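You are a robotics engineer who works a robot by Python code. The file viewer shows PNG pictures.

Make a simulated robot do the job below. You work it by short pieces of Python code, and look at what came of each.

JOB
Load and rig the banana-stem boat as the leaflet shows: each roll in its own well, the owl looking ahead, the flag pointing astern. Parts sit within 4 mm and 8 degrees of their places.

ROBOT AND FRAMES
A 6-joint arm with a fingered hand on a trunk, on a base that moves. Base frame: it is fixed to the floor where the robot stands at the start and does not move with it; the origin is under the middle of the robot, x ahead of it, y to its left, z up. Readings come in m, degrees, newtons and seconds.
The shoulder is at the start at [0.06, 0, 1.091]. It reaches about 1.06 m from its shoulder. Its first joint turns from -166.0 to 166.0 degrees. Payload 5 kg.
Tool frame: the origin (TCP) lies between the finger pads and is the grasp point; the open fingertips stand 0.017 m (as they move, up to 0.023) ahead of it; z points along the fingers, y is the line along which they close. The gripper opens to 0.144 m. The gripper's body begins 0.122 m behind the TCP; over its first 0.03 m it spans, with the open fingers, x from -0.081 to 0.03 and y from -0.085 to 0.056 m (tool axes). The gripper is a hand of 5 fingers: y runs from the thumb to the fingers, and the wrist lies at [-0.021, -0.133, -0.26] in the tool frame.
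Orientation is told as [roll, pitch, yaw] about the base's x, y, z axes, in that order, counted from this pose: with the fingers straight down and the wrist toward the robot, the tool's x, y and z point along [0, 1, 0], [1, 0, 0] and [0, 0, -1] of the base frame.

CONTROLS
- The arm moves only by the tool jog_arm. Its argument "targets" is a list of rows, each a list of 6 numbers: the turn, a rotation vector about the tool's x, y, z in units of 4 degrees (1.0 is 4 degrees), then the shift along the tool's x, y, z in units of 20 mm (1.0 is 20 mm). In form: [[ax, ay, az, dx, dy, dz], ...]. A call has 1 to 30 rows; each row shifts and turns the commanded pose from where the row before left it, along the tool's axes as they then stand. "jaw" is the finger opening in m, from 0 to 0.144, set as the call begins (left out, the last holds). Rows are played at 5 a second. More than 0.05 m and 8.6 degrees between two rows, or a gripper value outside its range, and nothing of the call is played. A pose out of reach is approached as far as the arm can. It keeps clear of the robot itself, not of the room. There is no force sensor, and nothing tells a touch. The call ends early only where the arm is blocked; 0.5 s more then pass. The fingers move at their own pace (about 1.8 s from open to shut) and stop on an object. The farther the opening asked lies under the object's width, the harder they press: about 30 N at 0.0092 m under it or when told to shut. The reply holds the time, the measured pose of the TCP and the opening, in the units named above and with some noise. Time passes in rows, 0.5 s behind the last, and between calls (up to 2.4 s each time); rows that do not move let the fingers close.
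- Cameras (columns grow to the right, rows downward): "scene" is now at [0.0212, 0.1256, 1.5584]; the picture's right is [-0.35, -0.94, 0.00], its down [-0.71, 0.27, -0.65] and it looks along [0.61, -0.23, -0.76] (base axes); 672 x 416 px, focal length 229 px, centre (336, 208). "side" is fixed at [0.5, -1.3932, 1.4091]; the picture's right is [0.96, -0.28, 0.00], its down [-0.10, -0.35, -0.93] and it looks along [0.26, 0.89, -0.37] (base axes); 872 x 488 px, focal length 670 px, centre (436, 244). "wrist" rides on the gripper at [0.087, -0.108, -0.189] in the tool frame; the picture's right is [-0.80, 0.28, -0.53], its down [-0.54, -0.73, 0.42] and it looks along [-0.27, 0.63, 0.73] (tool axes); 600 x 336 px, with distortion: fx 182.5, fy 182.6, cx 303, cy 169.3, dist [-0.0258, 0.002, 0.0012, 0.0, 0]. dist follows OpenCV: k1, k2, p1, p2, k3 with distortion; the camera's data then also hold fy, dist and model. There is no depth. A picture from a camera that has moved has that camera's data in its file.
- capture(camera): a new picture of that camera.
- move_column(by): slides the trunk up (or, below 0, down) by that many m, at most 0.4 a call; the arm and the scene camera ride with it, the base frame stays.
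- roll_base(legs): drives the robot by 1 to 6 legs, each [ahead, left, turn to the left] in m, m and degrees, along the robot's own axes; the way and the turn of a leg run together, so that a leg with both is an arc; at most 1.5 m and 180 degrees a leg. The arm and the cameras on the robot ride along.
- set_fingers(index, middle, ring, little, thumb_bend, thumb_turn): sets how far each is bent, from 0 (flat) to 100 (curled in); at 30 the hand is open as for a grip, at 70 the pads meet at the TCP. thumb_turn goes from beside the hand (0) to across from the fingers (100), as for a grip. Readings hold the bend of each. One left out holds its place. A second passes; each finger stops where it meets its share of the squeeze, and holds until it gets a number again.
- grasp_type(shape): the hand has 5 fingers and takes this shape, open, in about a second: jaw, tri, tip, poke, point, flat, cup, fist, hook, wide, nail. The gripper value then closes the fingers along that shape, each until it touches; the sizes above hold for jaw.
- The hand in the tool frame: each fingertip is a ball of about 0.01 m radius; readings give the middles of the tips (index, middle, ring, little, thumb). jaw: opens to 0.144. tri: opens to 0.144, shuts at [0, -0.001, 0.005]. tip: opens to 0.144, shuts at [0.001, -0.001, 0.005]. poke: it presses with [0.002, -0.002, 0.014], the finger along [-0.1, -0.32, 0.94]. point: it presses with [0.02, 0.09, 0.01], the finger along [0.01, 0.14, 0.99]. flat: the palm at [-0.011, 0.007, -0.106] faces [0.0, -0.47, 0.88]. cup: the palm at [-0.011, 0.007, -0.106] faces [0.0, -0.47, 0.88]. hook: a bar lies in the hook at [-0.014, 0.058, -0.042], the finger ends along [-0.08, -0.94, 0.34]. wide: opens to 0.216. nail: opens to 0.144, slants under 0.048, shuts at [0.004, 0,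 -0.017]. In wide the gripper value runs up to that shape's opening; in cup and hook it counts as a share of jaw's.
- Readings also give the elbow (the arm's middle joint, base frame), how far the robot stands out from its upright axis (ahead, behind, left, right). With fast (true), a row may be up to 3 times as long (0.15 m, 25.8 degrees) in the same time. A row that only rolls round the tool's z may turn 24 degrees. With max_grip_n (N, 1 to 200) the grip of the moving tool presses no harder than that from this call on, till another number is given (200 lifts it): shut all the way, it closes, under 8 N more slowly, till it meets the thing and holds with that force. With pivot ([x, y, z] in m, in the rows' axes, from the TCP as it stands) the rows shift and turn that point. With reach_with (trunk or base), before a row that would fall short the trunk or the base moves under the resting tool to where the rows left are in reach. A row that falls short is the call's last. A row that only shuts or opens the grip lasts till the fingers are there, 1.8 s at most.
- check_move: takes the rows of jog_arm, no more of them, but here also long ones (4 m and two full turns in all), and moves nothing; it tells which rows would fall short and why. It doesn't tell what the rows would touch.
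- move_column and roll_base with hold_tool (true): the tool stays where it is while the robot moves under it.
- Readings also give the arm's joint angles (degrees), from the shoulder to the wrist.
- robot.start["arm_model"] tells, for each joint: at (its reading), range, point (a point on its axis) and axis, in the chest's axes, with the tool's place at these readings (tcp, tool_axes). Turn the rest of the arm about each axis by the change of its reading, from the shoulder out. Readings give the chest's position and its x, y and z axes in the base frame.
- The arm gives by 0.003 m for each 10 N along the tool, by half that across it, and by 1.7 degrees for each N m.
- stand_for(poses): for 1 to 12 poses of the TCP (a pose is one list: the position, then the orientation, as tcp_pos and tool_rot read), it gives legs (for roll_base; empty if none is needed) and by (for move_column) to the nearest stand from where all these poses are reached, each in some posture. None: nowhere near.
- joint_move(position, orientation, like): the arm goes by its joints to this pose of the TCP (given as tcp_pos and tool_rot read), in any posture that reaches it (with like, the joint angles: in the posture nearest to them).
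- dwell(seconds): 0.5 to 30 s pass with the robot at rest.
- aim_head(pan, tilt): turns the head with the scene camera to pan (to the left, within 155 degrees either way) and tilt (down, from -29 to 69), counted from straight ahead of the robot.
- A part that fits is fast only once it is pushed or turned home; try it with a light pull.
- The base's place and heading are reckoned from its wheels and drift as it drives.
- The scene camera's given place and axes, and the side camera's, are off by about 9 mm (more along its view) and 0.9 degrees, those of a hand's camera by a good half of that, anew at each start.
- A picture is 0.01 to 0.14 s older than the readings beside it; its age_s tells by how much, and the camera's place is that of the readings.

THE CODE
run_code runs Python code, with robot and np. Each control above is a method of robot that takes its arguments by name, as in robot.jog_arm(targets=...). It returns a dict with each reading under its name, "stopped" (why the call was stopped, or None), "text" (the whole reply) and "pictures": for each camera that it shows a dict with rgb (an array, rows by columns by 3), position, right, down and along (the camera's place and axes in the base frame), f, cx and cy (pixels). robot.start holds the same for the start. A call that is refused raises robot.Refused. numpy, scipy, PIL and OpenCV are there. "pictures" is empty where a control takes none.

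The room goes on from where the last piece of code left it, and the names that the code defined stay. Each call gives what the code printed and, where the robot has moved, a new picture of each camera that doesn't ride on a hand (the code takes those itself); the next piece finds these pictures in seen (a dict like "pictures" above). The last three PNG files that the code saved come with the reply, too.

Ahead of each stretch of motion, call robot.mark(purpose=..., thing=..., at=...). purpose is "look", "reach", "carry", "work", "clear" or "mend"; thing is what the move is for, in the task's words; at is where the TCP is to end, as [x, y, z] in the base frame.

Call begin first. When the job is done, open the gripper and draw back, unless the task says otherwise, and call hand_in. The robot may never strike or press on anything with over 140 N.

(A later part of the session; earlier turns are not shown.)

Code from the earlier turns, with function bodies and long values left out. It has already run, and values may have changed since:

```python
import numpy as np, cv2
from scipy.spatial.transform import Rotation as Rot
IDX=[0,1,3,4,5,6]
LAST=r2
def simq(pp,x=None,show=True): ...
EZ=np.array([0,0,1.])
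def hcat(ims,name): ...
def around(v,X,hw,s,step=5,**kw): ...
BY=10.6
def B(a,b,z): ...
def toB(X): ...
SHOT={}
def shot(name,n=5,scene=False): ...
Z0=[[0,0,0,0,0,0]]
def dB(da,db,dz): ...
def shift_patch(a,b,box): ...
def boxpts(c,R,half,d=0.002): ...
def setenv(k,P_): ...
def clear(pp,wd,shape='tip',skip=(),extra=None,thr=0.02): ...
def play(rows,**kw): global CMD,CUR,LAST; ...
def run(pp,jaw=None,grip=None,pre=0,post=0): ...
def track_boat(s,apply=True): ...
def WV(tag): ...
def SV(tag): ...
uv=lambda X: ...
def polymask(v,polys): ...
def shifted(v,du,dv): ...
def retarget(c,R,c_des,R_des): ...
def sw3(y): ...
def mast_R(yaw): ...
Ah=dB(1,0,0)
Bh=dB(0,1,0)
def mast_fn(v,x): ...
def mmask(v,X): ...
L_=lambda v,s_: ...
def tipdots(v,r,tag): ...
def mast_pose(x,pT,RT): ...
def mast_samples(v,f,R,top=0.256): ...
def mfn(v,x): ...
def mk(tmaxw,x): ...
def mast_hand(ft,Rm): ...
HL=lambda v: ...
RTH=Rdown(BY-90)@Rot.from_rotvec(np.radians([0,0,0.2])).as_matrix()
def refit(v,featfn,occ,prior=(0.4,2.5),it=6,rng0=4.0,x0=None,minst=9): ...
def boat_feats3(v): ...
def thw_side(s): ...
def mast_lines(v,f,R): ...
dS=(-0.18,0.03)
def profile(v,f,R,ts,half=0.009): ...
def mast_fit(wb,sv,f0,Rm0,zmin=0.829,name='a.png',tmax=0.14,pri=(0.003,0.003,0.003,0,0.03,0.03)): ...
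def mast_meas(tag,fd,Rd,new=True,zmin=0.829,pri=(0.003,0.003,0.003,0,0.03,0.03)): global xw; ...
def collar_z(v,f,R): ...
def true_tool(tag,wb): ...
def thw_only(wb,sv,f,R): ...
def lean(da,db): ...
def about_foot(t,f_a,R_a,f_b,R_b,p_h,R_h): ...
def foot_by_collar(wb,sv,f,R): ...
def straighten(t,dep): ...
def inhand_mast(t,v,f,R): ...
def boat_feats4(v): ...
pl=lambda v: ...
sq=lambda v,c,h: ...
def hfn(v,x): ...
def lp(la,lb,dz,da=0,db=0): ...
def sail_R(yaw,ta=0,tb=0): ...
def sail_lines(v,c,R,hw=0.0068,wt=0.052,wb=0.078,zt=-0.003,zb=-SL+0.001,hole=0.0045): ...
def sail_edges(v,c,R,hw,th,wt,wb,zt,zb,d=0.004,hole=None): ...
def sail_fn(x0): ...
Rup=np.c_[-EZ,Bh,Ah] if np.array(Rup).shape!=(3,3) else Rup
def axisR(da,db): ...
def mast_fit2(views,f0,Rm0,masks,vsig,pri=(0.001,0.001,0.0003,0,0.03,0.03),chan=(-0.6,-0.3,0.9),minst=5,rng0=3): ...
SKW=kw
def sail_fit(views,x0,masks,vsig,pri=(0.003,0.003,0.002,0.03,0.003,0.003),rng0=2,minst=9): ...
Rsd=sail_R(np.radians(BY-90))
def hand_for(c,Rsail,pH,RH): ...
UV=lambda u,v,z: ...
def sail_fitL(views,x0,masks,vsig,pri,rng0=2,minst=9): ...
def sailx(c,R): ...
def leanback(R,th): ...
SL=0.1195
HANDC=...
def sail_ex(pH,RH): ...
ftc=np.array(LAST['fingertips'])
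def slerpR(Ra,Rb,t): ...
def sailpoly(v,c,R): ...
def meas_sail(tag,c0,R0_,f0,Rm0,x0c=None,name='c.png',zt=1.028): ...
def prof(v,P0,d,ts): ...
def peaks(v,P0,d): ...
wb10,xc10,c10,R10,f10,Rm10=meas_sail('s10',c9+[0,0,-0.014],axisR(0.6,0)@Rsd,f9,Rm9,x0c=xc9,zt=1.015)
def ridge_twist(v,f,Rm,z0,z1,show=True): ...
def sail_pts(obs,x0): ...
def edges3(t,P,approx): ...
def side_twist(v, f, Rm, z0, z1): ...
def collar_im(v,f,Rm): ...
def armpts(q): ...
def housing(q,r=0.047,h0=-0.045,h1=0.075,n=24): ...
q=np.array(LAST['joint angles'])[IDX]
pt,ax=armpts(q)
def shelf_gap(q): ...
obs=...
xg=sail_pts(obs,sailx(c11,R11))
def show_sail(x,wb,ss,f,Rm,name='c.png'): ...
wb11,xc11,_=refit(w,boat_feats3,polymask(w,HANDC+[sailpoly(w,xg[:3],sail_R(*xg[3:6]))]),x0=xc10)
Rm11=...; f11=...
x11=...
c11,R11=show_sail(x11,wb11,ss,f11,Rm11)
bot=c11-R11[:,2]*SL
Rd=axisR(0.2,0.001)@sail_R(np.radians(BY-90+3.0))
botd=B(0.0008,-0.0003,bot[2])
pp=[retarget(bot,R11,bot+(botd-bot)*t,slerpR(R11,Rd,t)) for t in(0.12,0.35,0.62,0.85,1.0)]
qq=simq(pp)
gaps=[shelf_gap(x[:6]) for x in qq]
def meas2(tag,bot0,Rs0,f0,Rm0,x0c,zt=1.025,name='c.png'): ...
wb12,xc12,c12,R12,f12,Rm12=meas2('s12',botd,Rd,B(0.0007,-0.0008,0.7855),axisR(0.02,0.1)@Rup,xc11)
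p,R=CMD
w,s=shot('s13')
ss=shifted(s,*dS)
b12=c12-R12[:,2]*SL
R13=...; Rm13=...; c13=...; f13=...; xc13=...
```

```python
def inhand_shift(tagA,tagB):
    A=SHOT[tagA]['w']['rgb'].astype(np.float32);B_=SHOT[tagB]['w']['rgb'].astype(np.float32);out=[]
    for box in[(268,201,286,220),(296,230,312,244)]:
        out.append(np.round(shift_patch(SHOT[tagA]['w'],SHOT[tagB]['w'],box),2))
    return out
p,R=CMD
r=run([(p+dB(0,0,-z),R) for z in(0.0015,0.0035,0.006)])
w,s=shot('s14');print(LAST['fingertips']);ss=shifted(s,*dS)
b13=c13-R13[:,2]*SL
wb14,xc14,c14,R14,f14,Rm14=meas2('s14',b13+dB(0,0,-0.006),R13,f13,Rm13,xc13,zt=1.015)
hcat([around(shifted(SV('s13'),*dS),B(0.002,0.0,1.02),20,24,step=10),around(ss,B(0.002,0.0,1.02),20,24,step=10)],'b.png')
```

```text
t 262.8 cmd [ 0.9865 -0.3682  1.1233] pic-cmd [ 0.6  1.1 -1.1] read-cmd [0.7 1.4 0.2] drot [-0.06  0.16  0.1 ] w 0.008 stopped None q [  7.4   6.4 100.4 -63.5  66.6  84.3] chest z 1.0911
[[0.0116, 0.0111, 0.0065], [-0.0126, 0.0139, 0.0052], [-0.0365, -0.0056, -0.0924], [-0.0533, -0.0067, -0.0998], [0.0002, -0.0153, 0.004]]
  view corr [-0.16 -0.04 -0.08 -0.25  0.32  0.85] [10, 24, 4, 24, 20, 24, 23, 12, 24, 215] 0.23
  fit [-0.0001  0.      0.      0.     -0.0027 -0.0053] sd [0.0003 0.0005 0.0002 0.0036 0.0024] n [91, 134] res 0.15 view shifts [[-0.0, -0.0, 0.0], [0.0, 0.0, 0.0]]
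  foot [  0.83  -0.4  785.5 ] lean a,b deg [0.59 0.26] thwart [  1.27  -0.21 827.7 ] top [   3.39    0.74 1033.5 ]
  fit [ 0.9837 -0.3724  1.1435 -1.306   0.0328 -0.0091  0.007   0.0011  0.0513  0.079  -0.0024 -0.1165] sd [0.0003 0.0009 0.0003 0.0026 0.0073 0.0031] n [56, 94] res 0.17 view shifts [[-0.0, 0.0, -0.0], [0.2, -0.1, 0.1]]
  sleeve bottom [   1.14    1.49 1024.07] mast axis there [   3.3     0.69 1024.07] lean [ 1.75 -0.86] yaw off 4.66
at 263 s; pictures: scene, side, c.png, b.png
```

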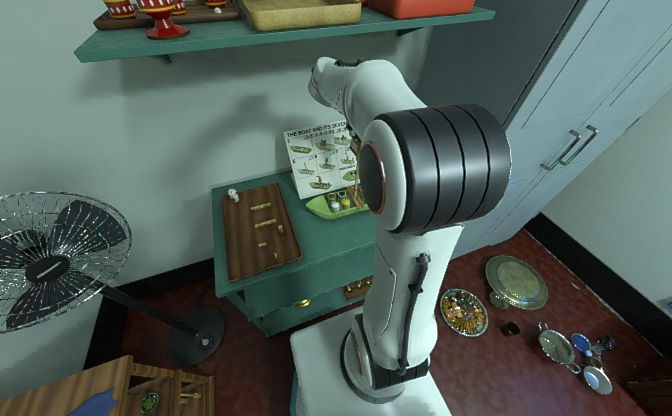

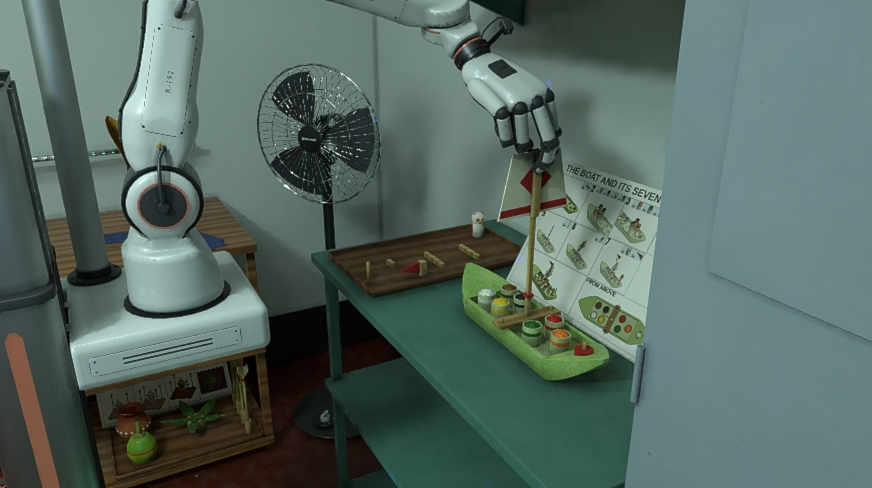

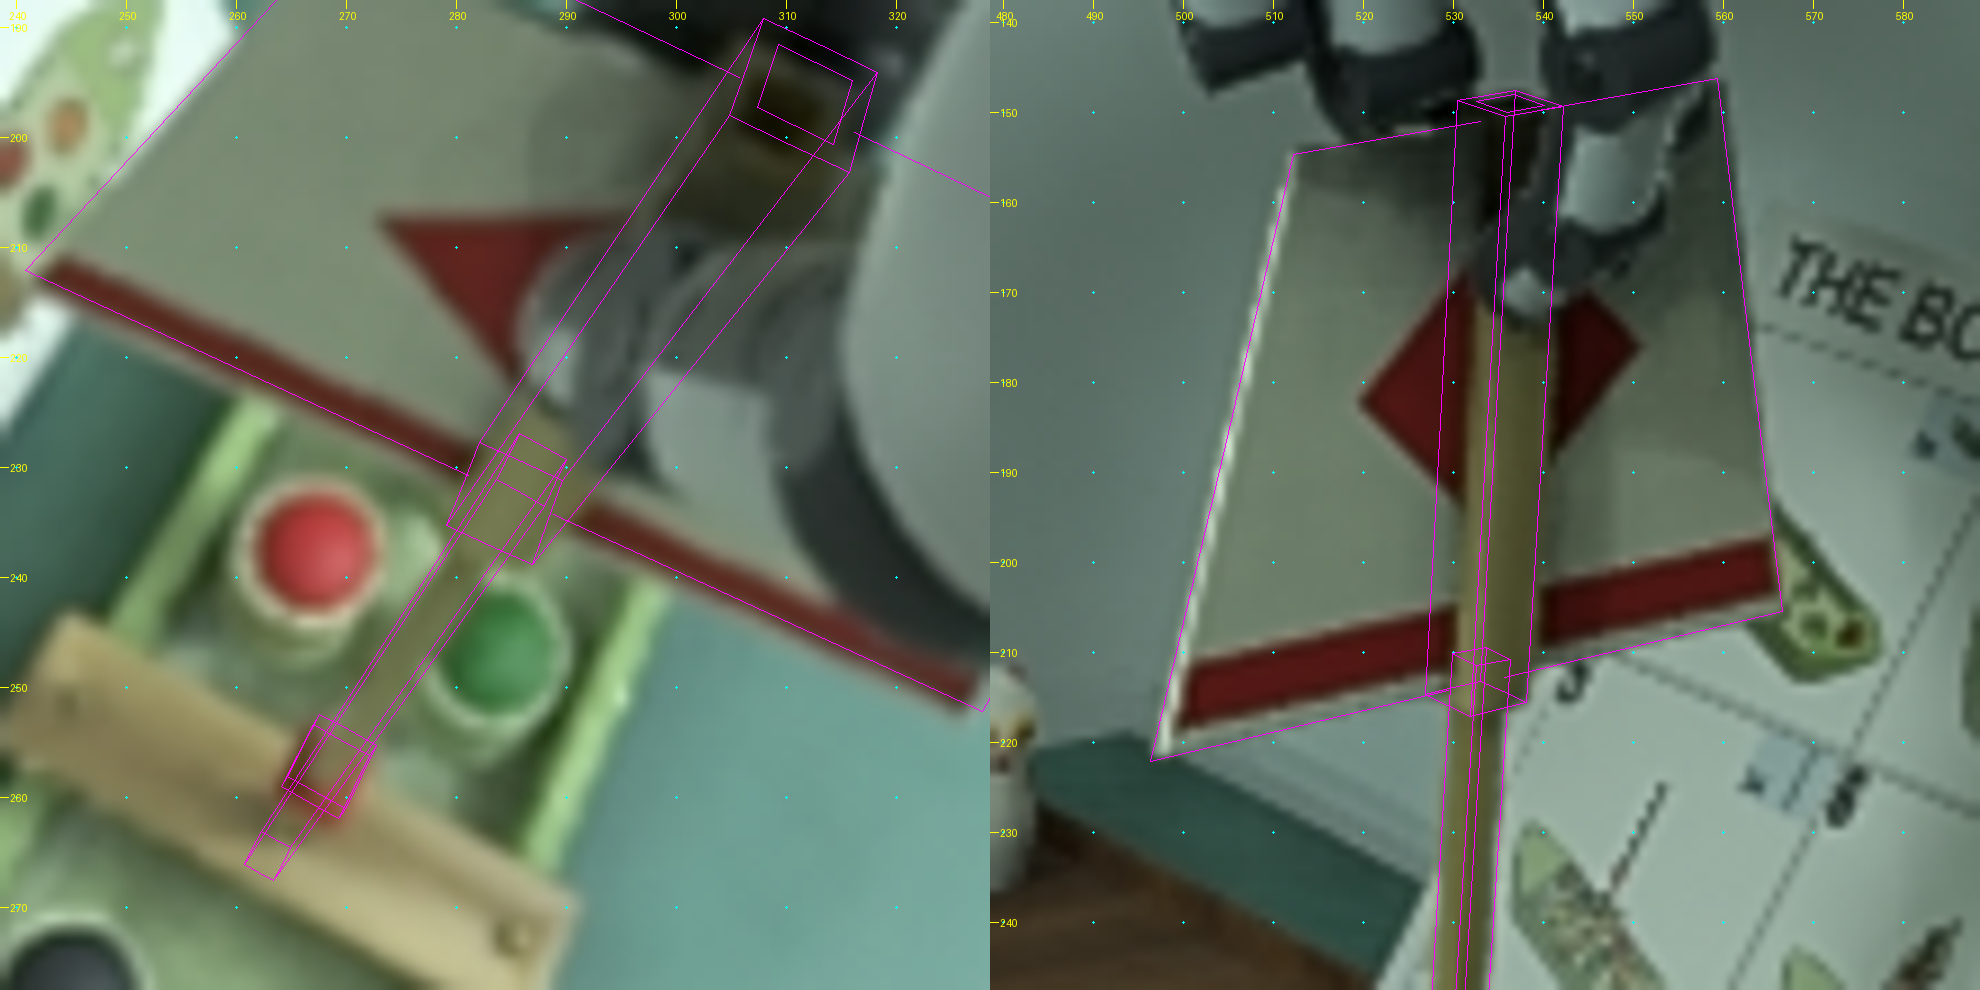

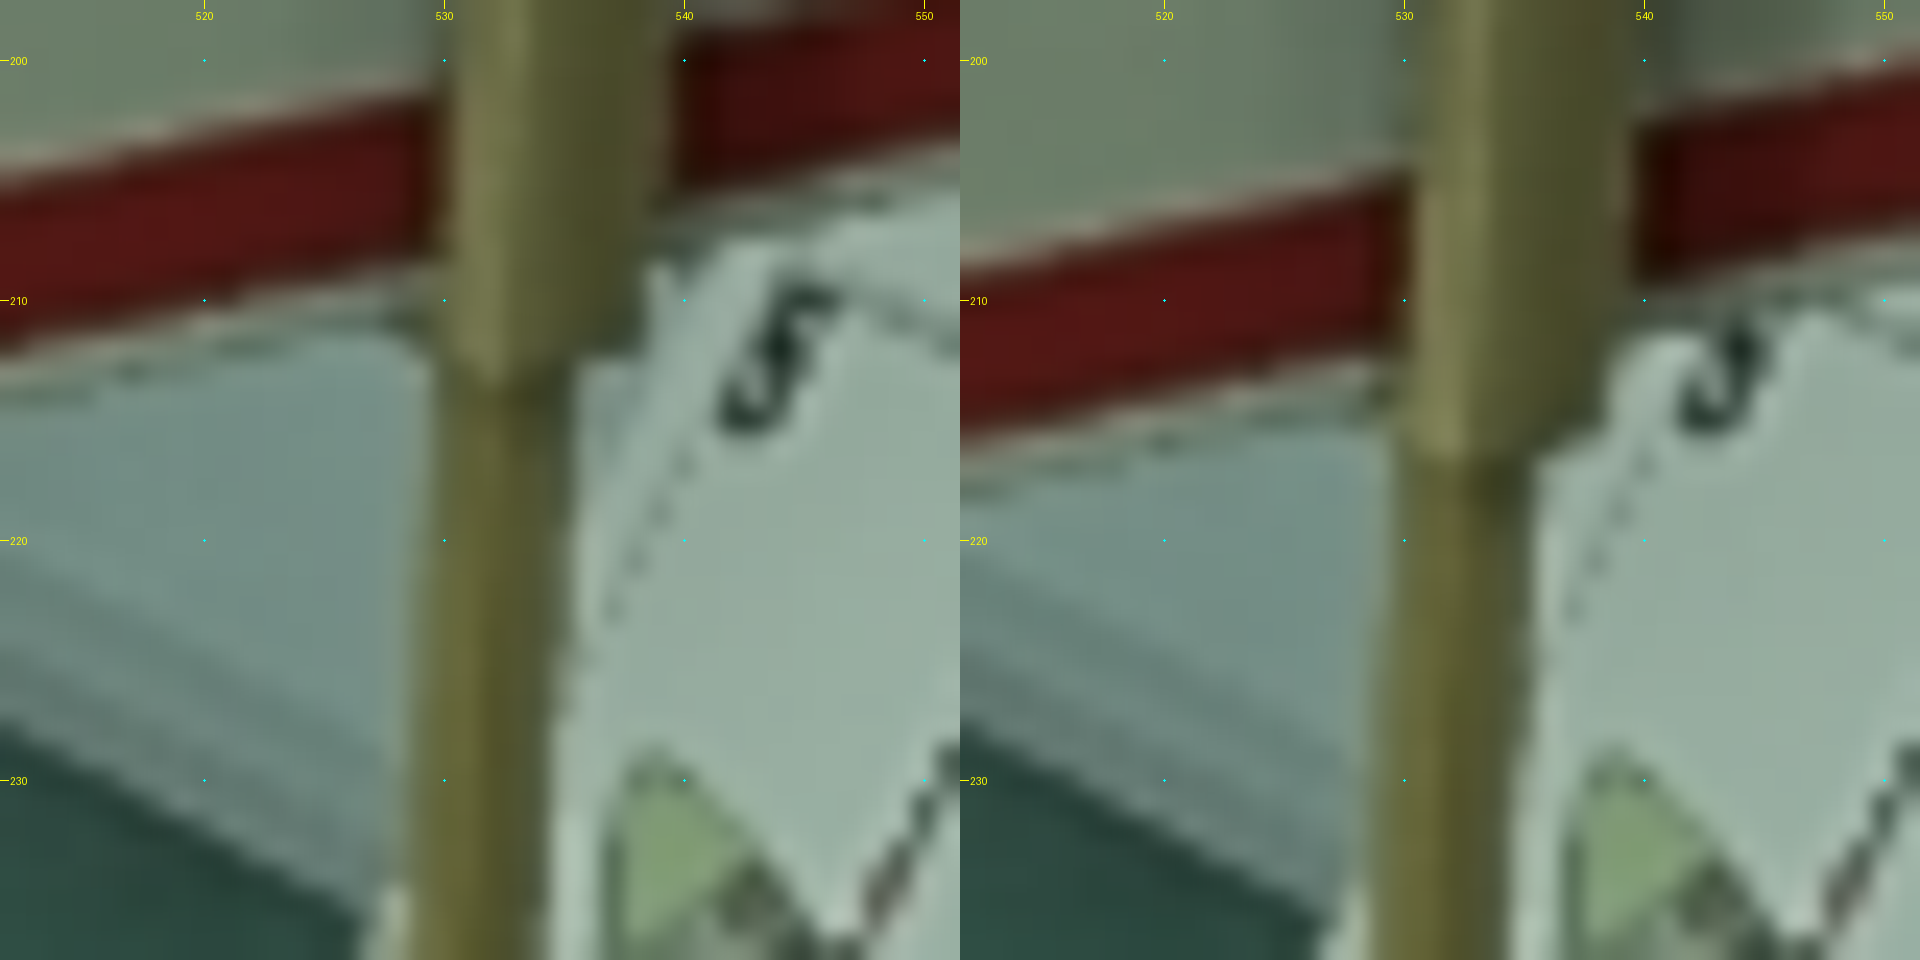

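```python
setenv('mast',boxpts(B(0.0008,-0.0005,0.911),Rup,(0.126,0.004,0.004),0.002))
bot=B(0.0023,0.0008,1.0243);Rn=axisR(0.9,-0.7)@sail_R(np.radians(BY-90+4.6))
pp=[]
zs=np.array([3,9,18,30,44,59,74,89,103,116,127,136,142,146,148.5])/1000
for z in zs:
    t=min(1,z/0.03);t2=min(1,z/0.09)
    Rd=axisR(0.9*(1-t)+1e-3,-0.7*(1-t))@sail_R(np.radians(BY-90+4.6*(1-t2)+0.3*t2))
    pp.append(retarget(bot,Rn,bot+dB(-0.0013*t,-0.0011*t,-z),Rd))
qq=simq(pp);gaps=[shelf_gap(x[:6]) for x in qq];print(min(gaps),clear(pp[:9],ftc,'tri',skip=('sail',),thr=0.03),clear(pp[-1:],ftc,'tri',skip=('sail',),thr=0.03));assert min(gaps)>20
mt=B(0.0008,-0.0005,1.037);print('mast top in tool',pp[-1][1].T@(mt-pp[-1][0]))
r=run(pp)
w,s=shot('s15');print(LAST['fingertips']);ss=shifted(s,*dS);print(track_boat(s))
b15=bot+dB(-0.0013,-0.0011,-zs[-1])
hcat([around(w,b15+[0,0,0.06],55,9,step=10,gamma=0.8,lines=sail_lines(w,b15+Rd[:,2]*SL,Rd,**SKW)),around(ss,b15+[0,0,0.06],62,8,step=10,lines=sail_lines(ss,b15+Rd[:,2]*SL,Rd,**SKW))],'c.png')
hcat([around(shifted(SV('s14'),*dS),B(0,0,0.87),20,24,step=10),around(ss,B(0,0,0.87),20,24,step=10)],'b.png')
```

```text
rows 15 q end [  6.  17. 109. -73.  58. 110.] min [  6.   7. 101. -73.  58.  85.] max [  7.  17. 109. -64.  66. 110.] err 0.1 sv 10.1 step 2.7
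52.6 {'mast': (0.1, 'tip1', 8)} {'mast': (0.1, 'tip1', 0)}
mast top in tool [ 0.0121  0.0076 -0.0608]
t 266.2 cmd [ 0.9863 -0.3657  0.9747] pic-cmd [-0.4  0.6  0.9] read-cmd [-0.6 -0.1  0.5] drot [-0.15  0.06  0.22] w 0.0078 stopped None q [  5.6  16.7 109.3 -72.8  57.9 109.8] chest z 1.0911
[[0.0131, 0.011, 0.0043], [-0.0126, 0.0139, 0.0052], [-0.0348, -0.0076, -0.0912], [-0.0518, -0.0097, -0.0988], [-0.0011, -0.0156, 0.0041]]
boat moved (mm, mm, deg) [ 0.64  2.32 -0.27] res 0.59
[ 0.6417  2.317  -0.268 ]
at 266 s; pictures: scene, side, c.png, b.png
```

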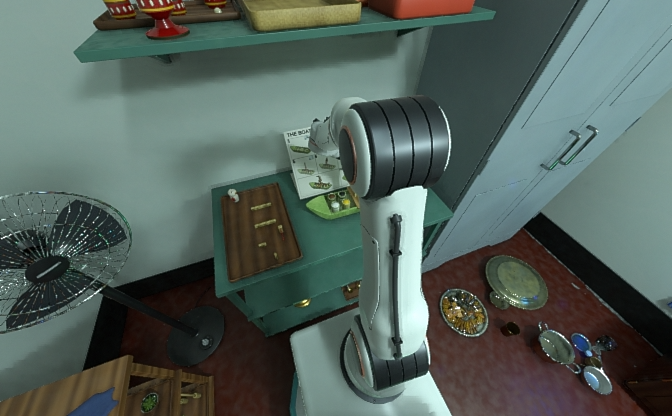

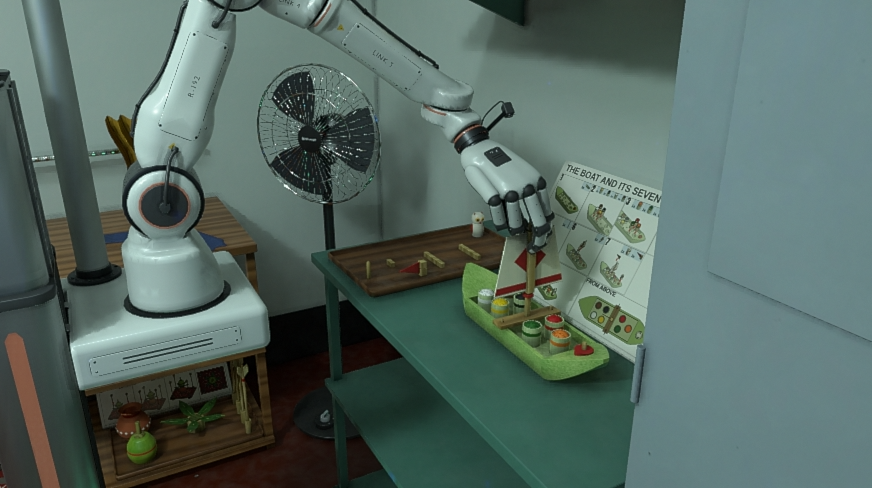

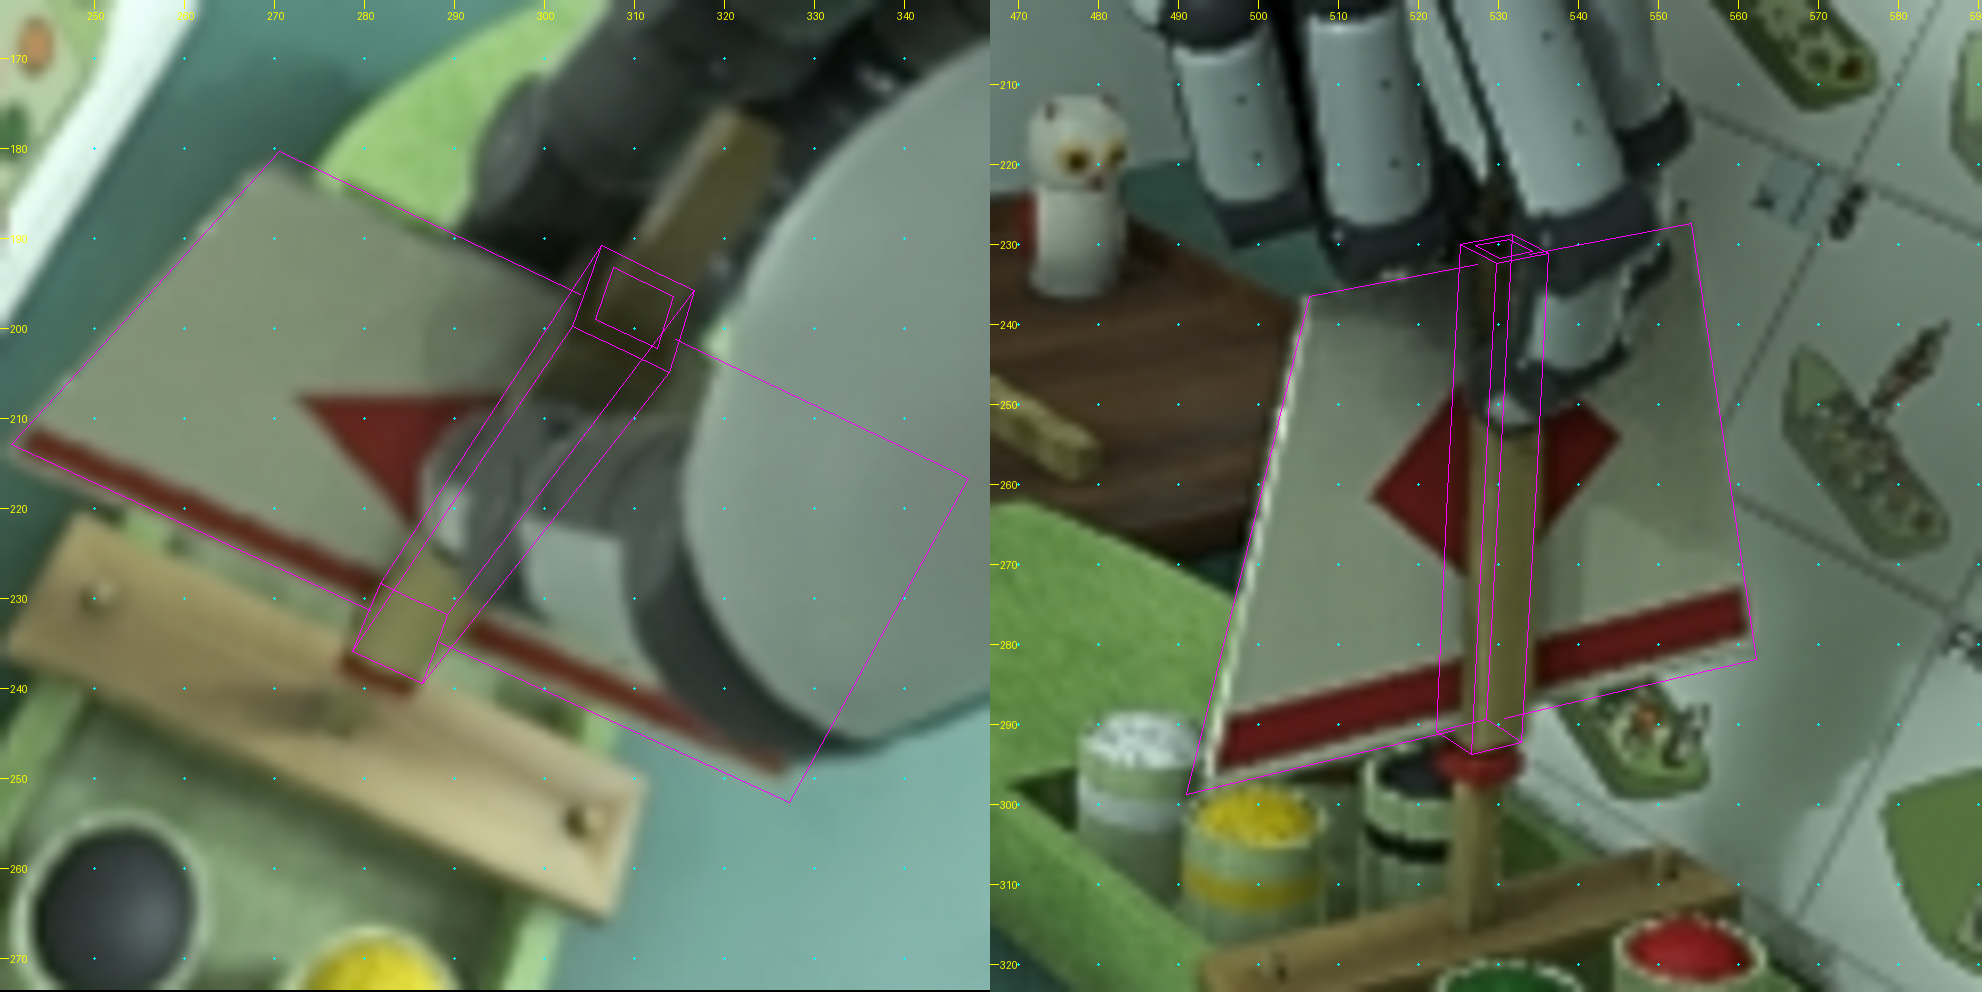

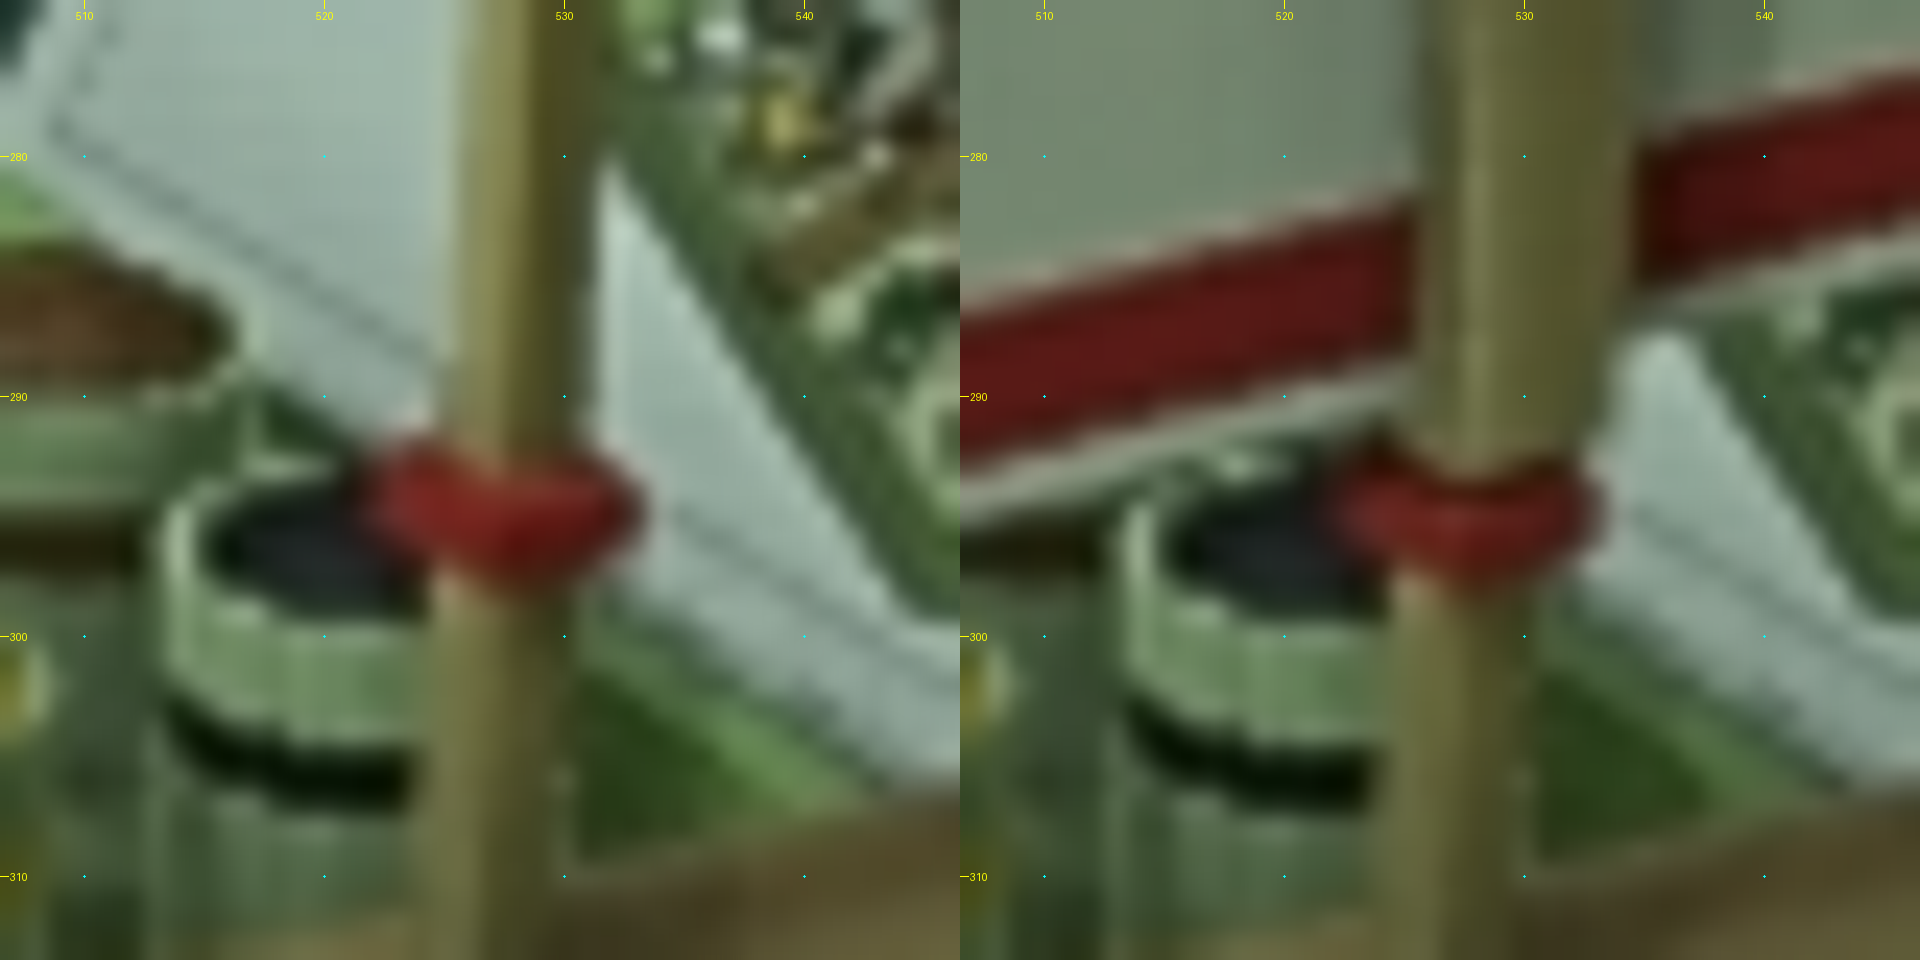

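```python
occ=polymask(w,HANDC+[sailpoly(w,b15+Rd[:,2]*SL,Rd)])
wb15,xc15,_=refit(w,boat_feats3,occ,x0=np.zeros(6))
x15,sh15=sail_fit([wb15,ss],sailx(b15+Rd[:,2]*SL,sail_R(np.radians(BY-90+2))),[polymask(w,HANDC),lambda v,X:X[:,2]<0.975],[0.0001,0.0003],pri=(0.002,0.002,0.003,0.05,0.02,0.02),rng0=2.5)
c15,R15=show_sail(x15,wb15,ss,B(0.0008,-0.0005,0.7855),Rup)
print('thwart yaw',np.degrees(np.arctan2(RTH[1,0],RTH[0,0])),np.degrees(np.arctan2(RTH[1,1],RTH[0,1])),BY)
```

```text
view corr [-0.33  0.26  0.01 -1.92 -0.25  0.24] [13, 24, 0, 24, 14, 15, 23, 0, 0, 160] 0.13
  fit [ 0.9829 -0.3671  0.9966 -1.3515 -0.0192 -0.0045  0.007   0.0011  0.0513  0.079  -0.0024 -0.1165] sd [0.0003 0.0004 0.0003 0.0035 0.0038 0.0033] n [58, 93] res 0.18 view shifts [[-0.0, 0.0, -0.0], [0.2, -0.1, 0.1]]
  sleeve bottom [  1.73   0.07 877.08] mast axis there [  0.8   -0.5  877.08] lean [-1.13 -0.05] yaw off 2.06
thwart yaw 10.306640231019351 -79.69335976898064 10.50865745640445
at 266 s; pictures: c.png
```

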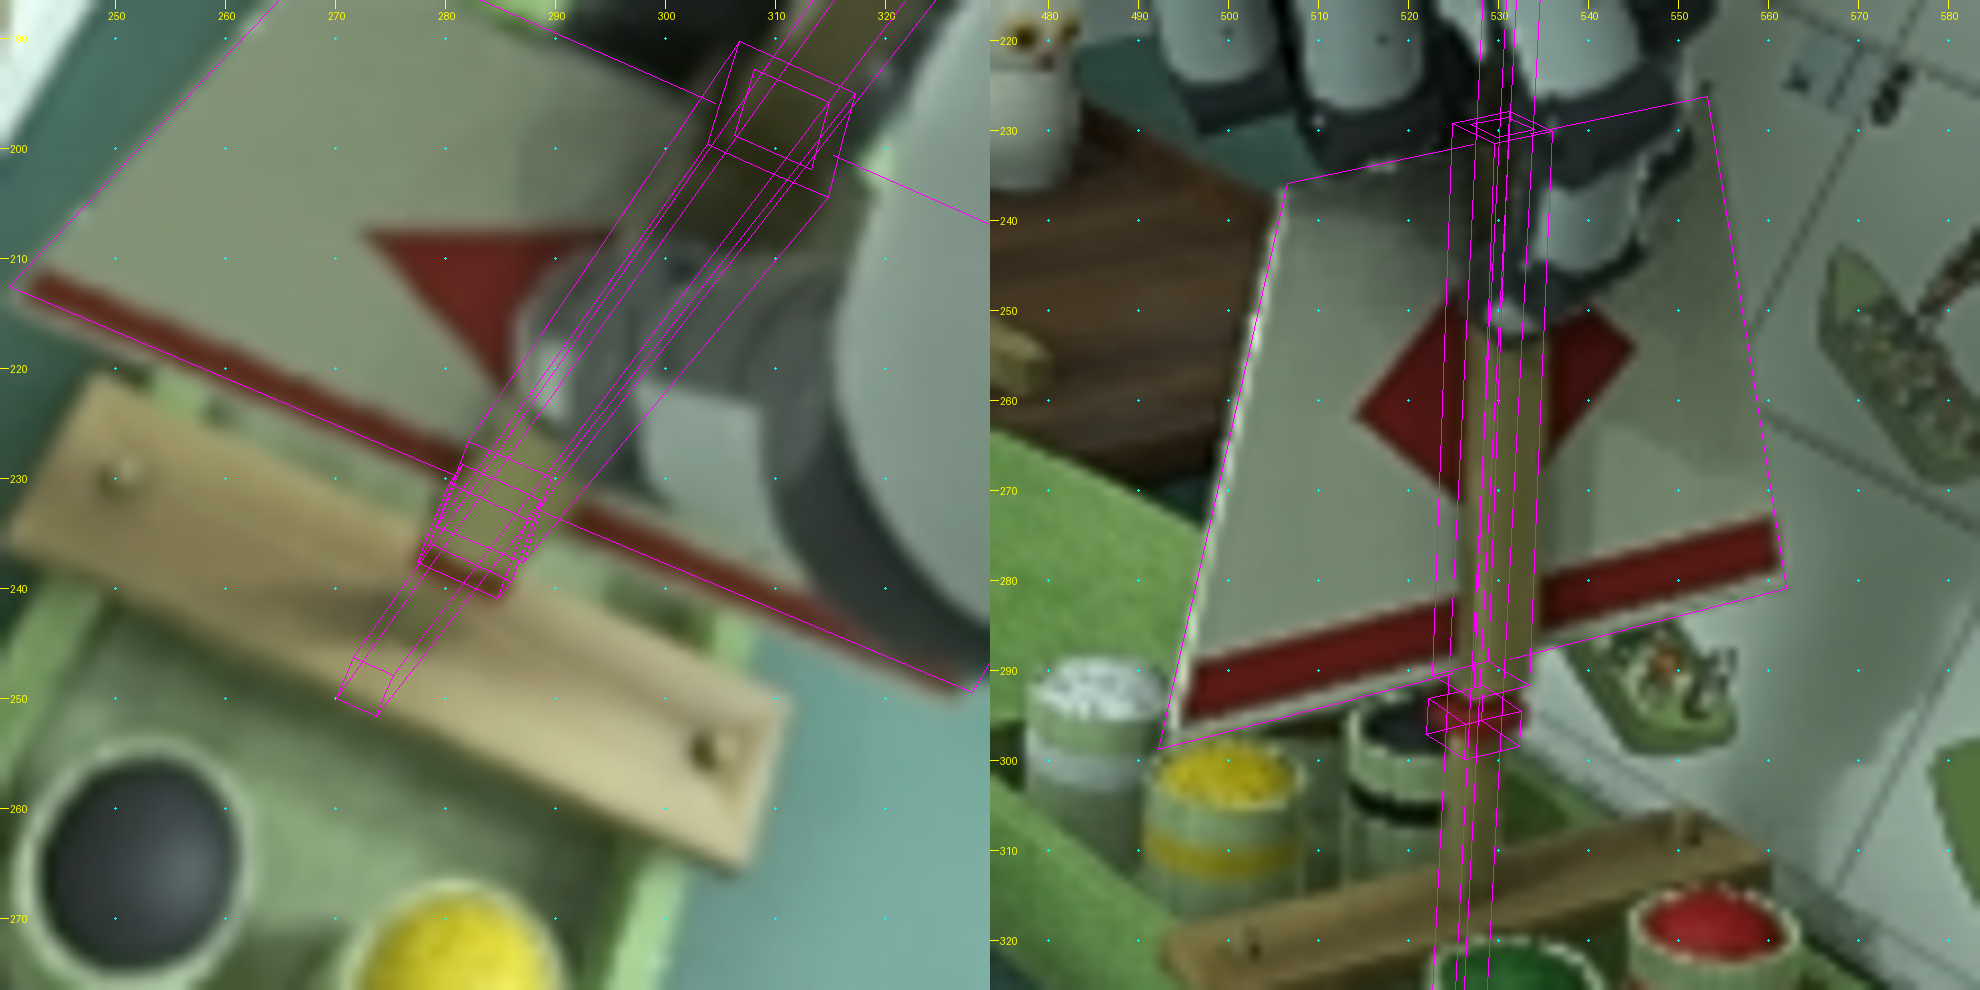

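```python
bot=c15-R15[:,2]*SL
Q=Rot.from_euler('z',-2.2,degrees=True).as_matrix()
pp=[retarget(bot,R15,bot+dB(-0.0004*t,-0.0003*t,-0.005*t),slerpR(R15,Q@R15,t)) for t in(0.4,0.75,1.0)]
r=run(pp)
w,s=shot('s16');print(LAST['fingertips'])
robot.mark(purpose='clear',thing='sail',at=(CMD[0]+[0,0,0.09]).tolist())
r=play(Z0*3,jaw=0.05)
w,s=shot('s17');print(LAST['fingertips']);ss=shifted(s,*dS);print(track_boat(s))
b17=B(0.001,-0.0004,0.8735)
hcat([around(w,b17+[0,0,0.06],55,9,step=10,gamma=0.8,lines=sail_lines(w,b17+EZ*SL,Rsd,**SKW)),around(ss,b17+[0,0,0.06],62,8,step=10,lines=sail_lines(ss,b17+EZ*SL,Rsd,**SKW))],'c.png')
hcat([around(shifted(SV('s16'),*dS),B(0,0,0.87),20,24,step=10),around(ss,B(0,0,0.87),20,24,step=10)],'b.png')
```

```text
t 267.3 cmd [ 0.9861 -0.3654  0.9697] pic-cmd [ 0.7 -0.7  1. ] read-cmd [-0.1  0.5  0.9] drot [-0.15  0.16  0.18] w 0.0071 stopped None q [  5.1  18.  108.3 -72.9  60.1 111. ] chest z 1.091
[[0.0128, 0.0115, 0.006], [-0.0121, 0.0146, 0.005], [-0.0353, -0.006, -0.0918], [-0.0522, -0.0076, -0.0991], [0.0, -0.0138, 0.0046]]
t 269.5 cmd [ 0.9861 -0.3654  0.9697] pic-cmd [ 0.4 -0.6 -0.4] read-cmd [ 1.4  1.6 -0.3] drot [-0.1   0.12  0.14] w 0.0496 stopped None q [  5.1  18.  108.3 -73.   60.  111.1] chest z 1.091
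[[0.0117, 0.0351, 0.0059], [-0.0121, 0.0348, 0.0064], [-0.0363, -0.01, -0.0794], [-0.0521, -0.0121, -0.0879], [-0.0004, -0.0358, 0.0039]]
boat moved (mm, mm, deg) [ 0.65  2.3  -0.27] res 0.59
[ 0.6463  2.3003 -0.2662]
at 270 s; pictures: scene, side, c.png, b.png
```

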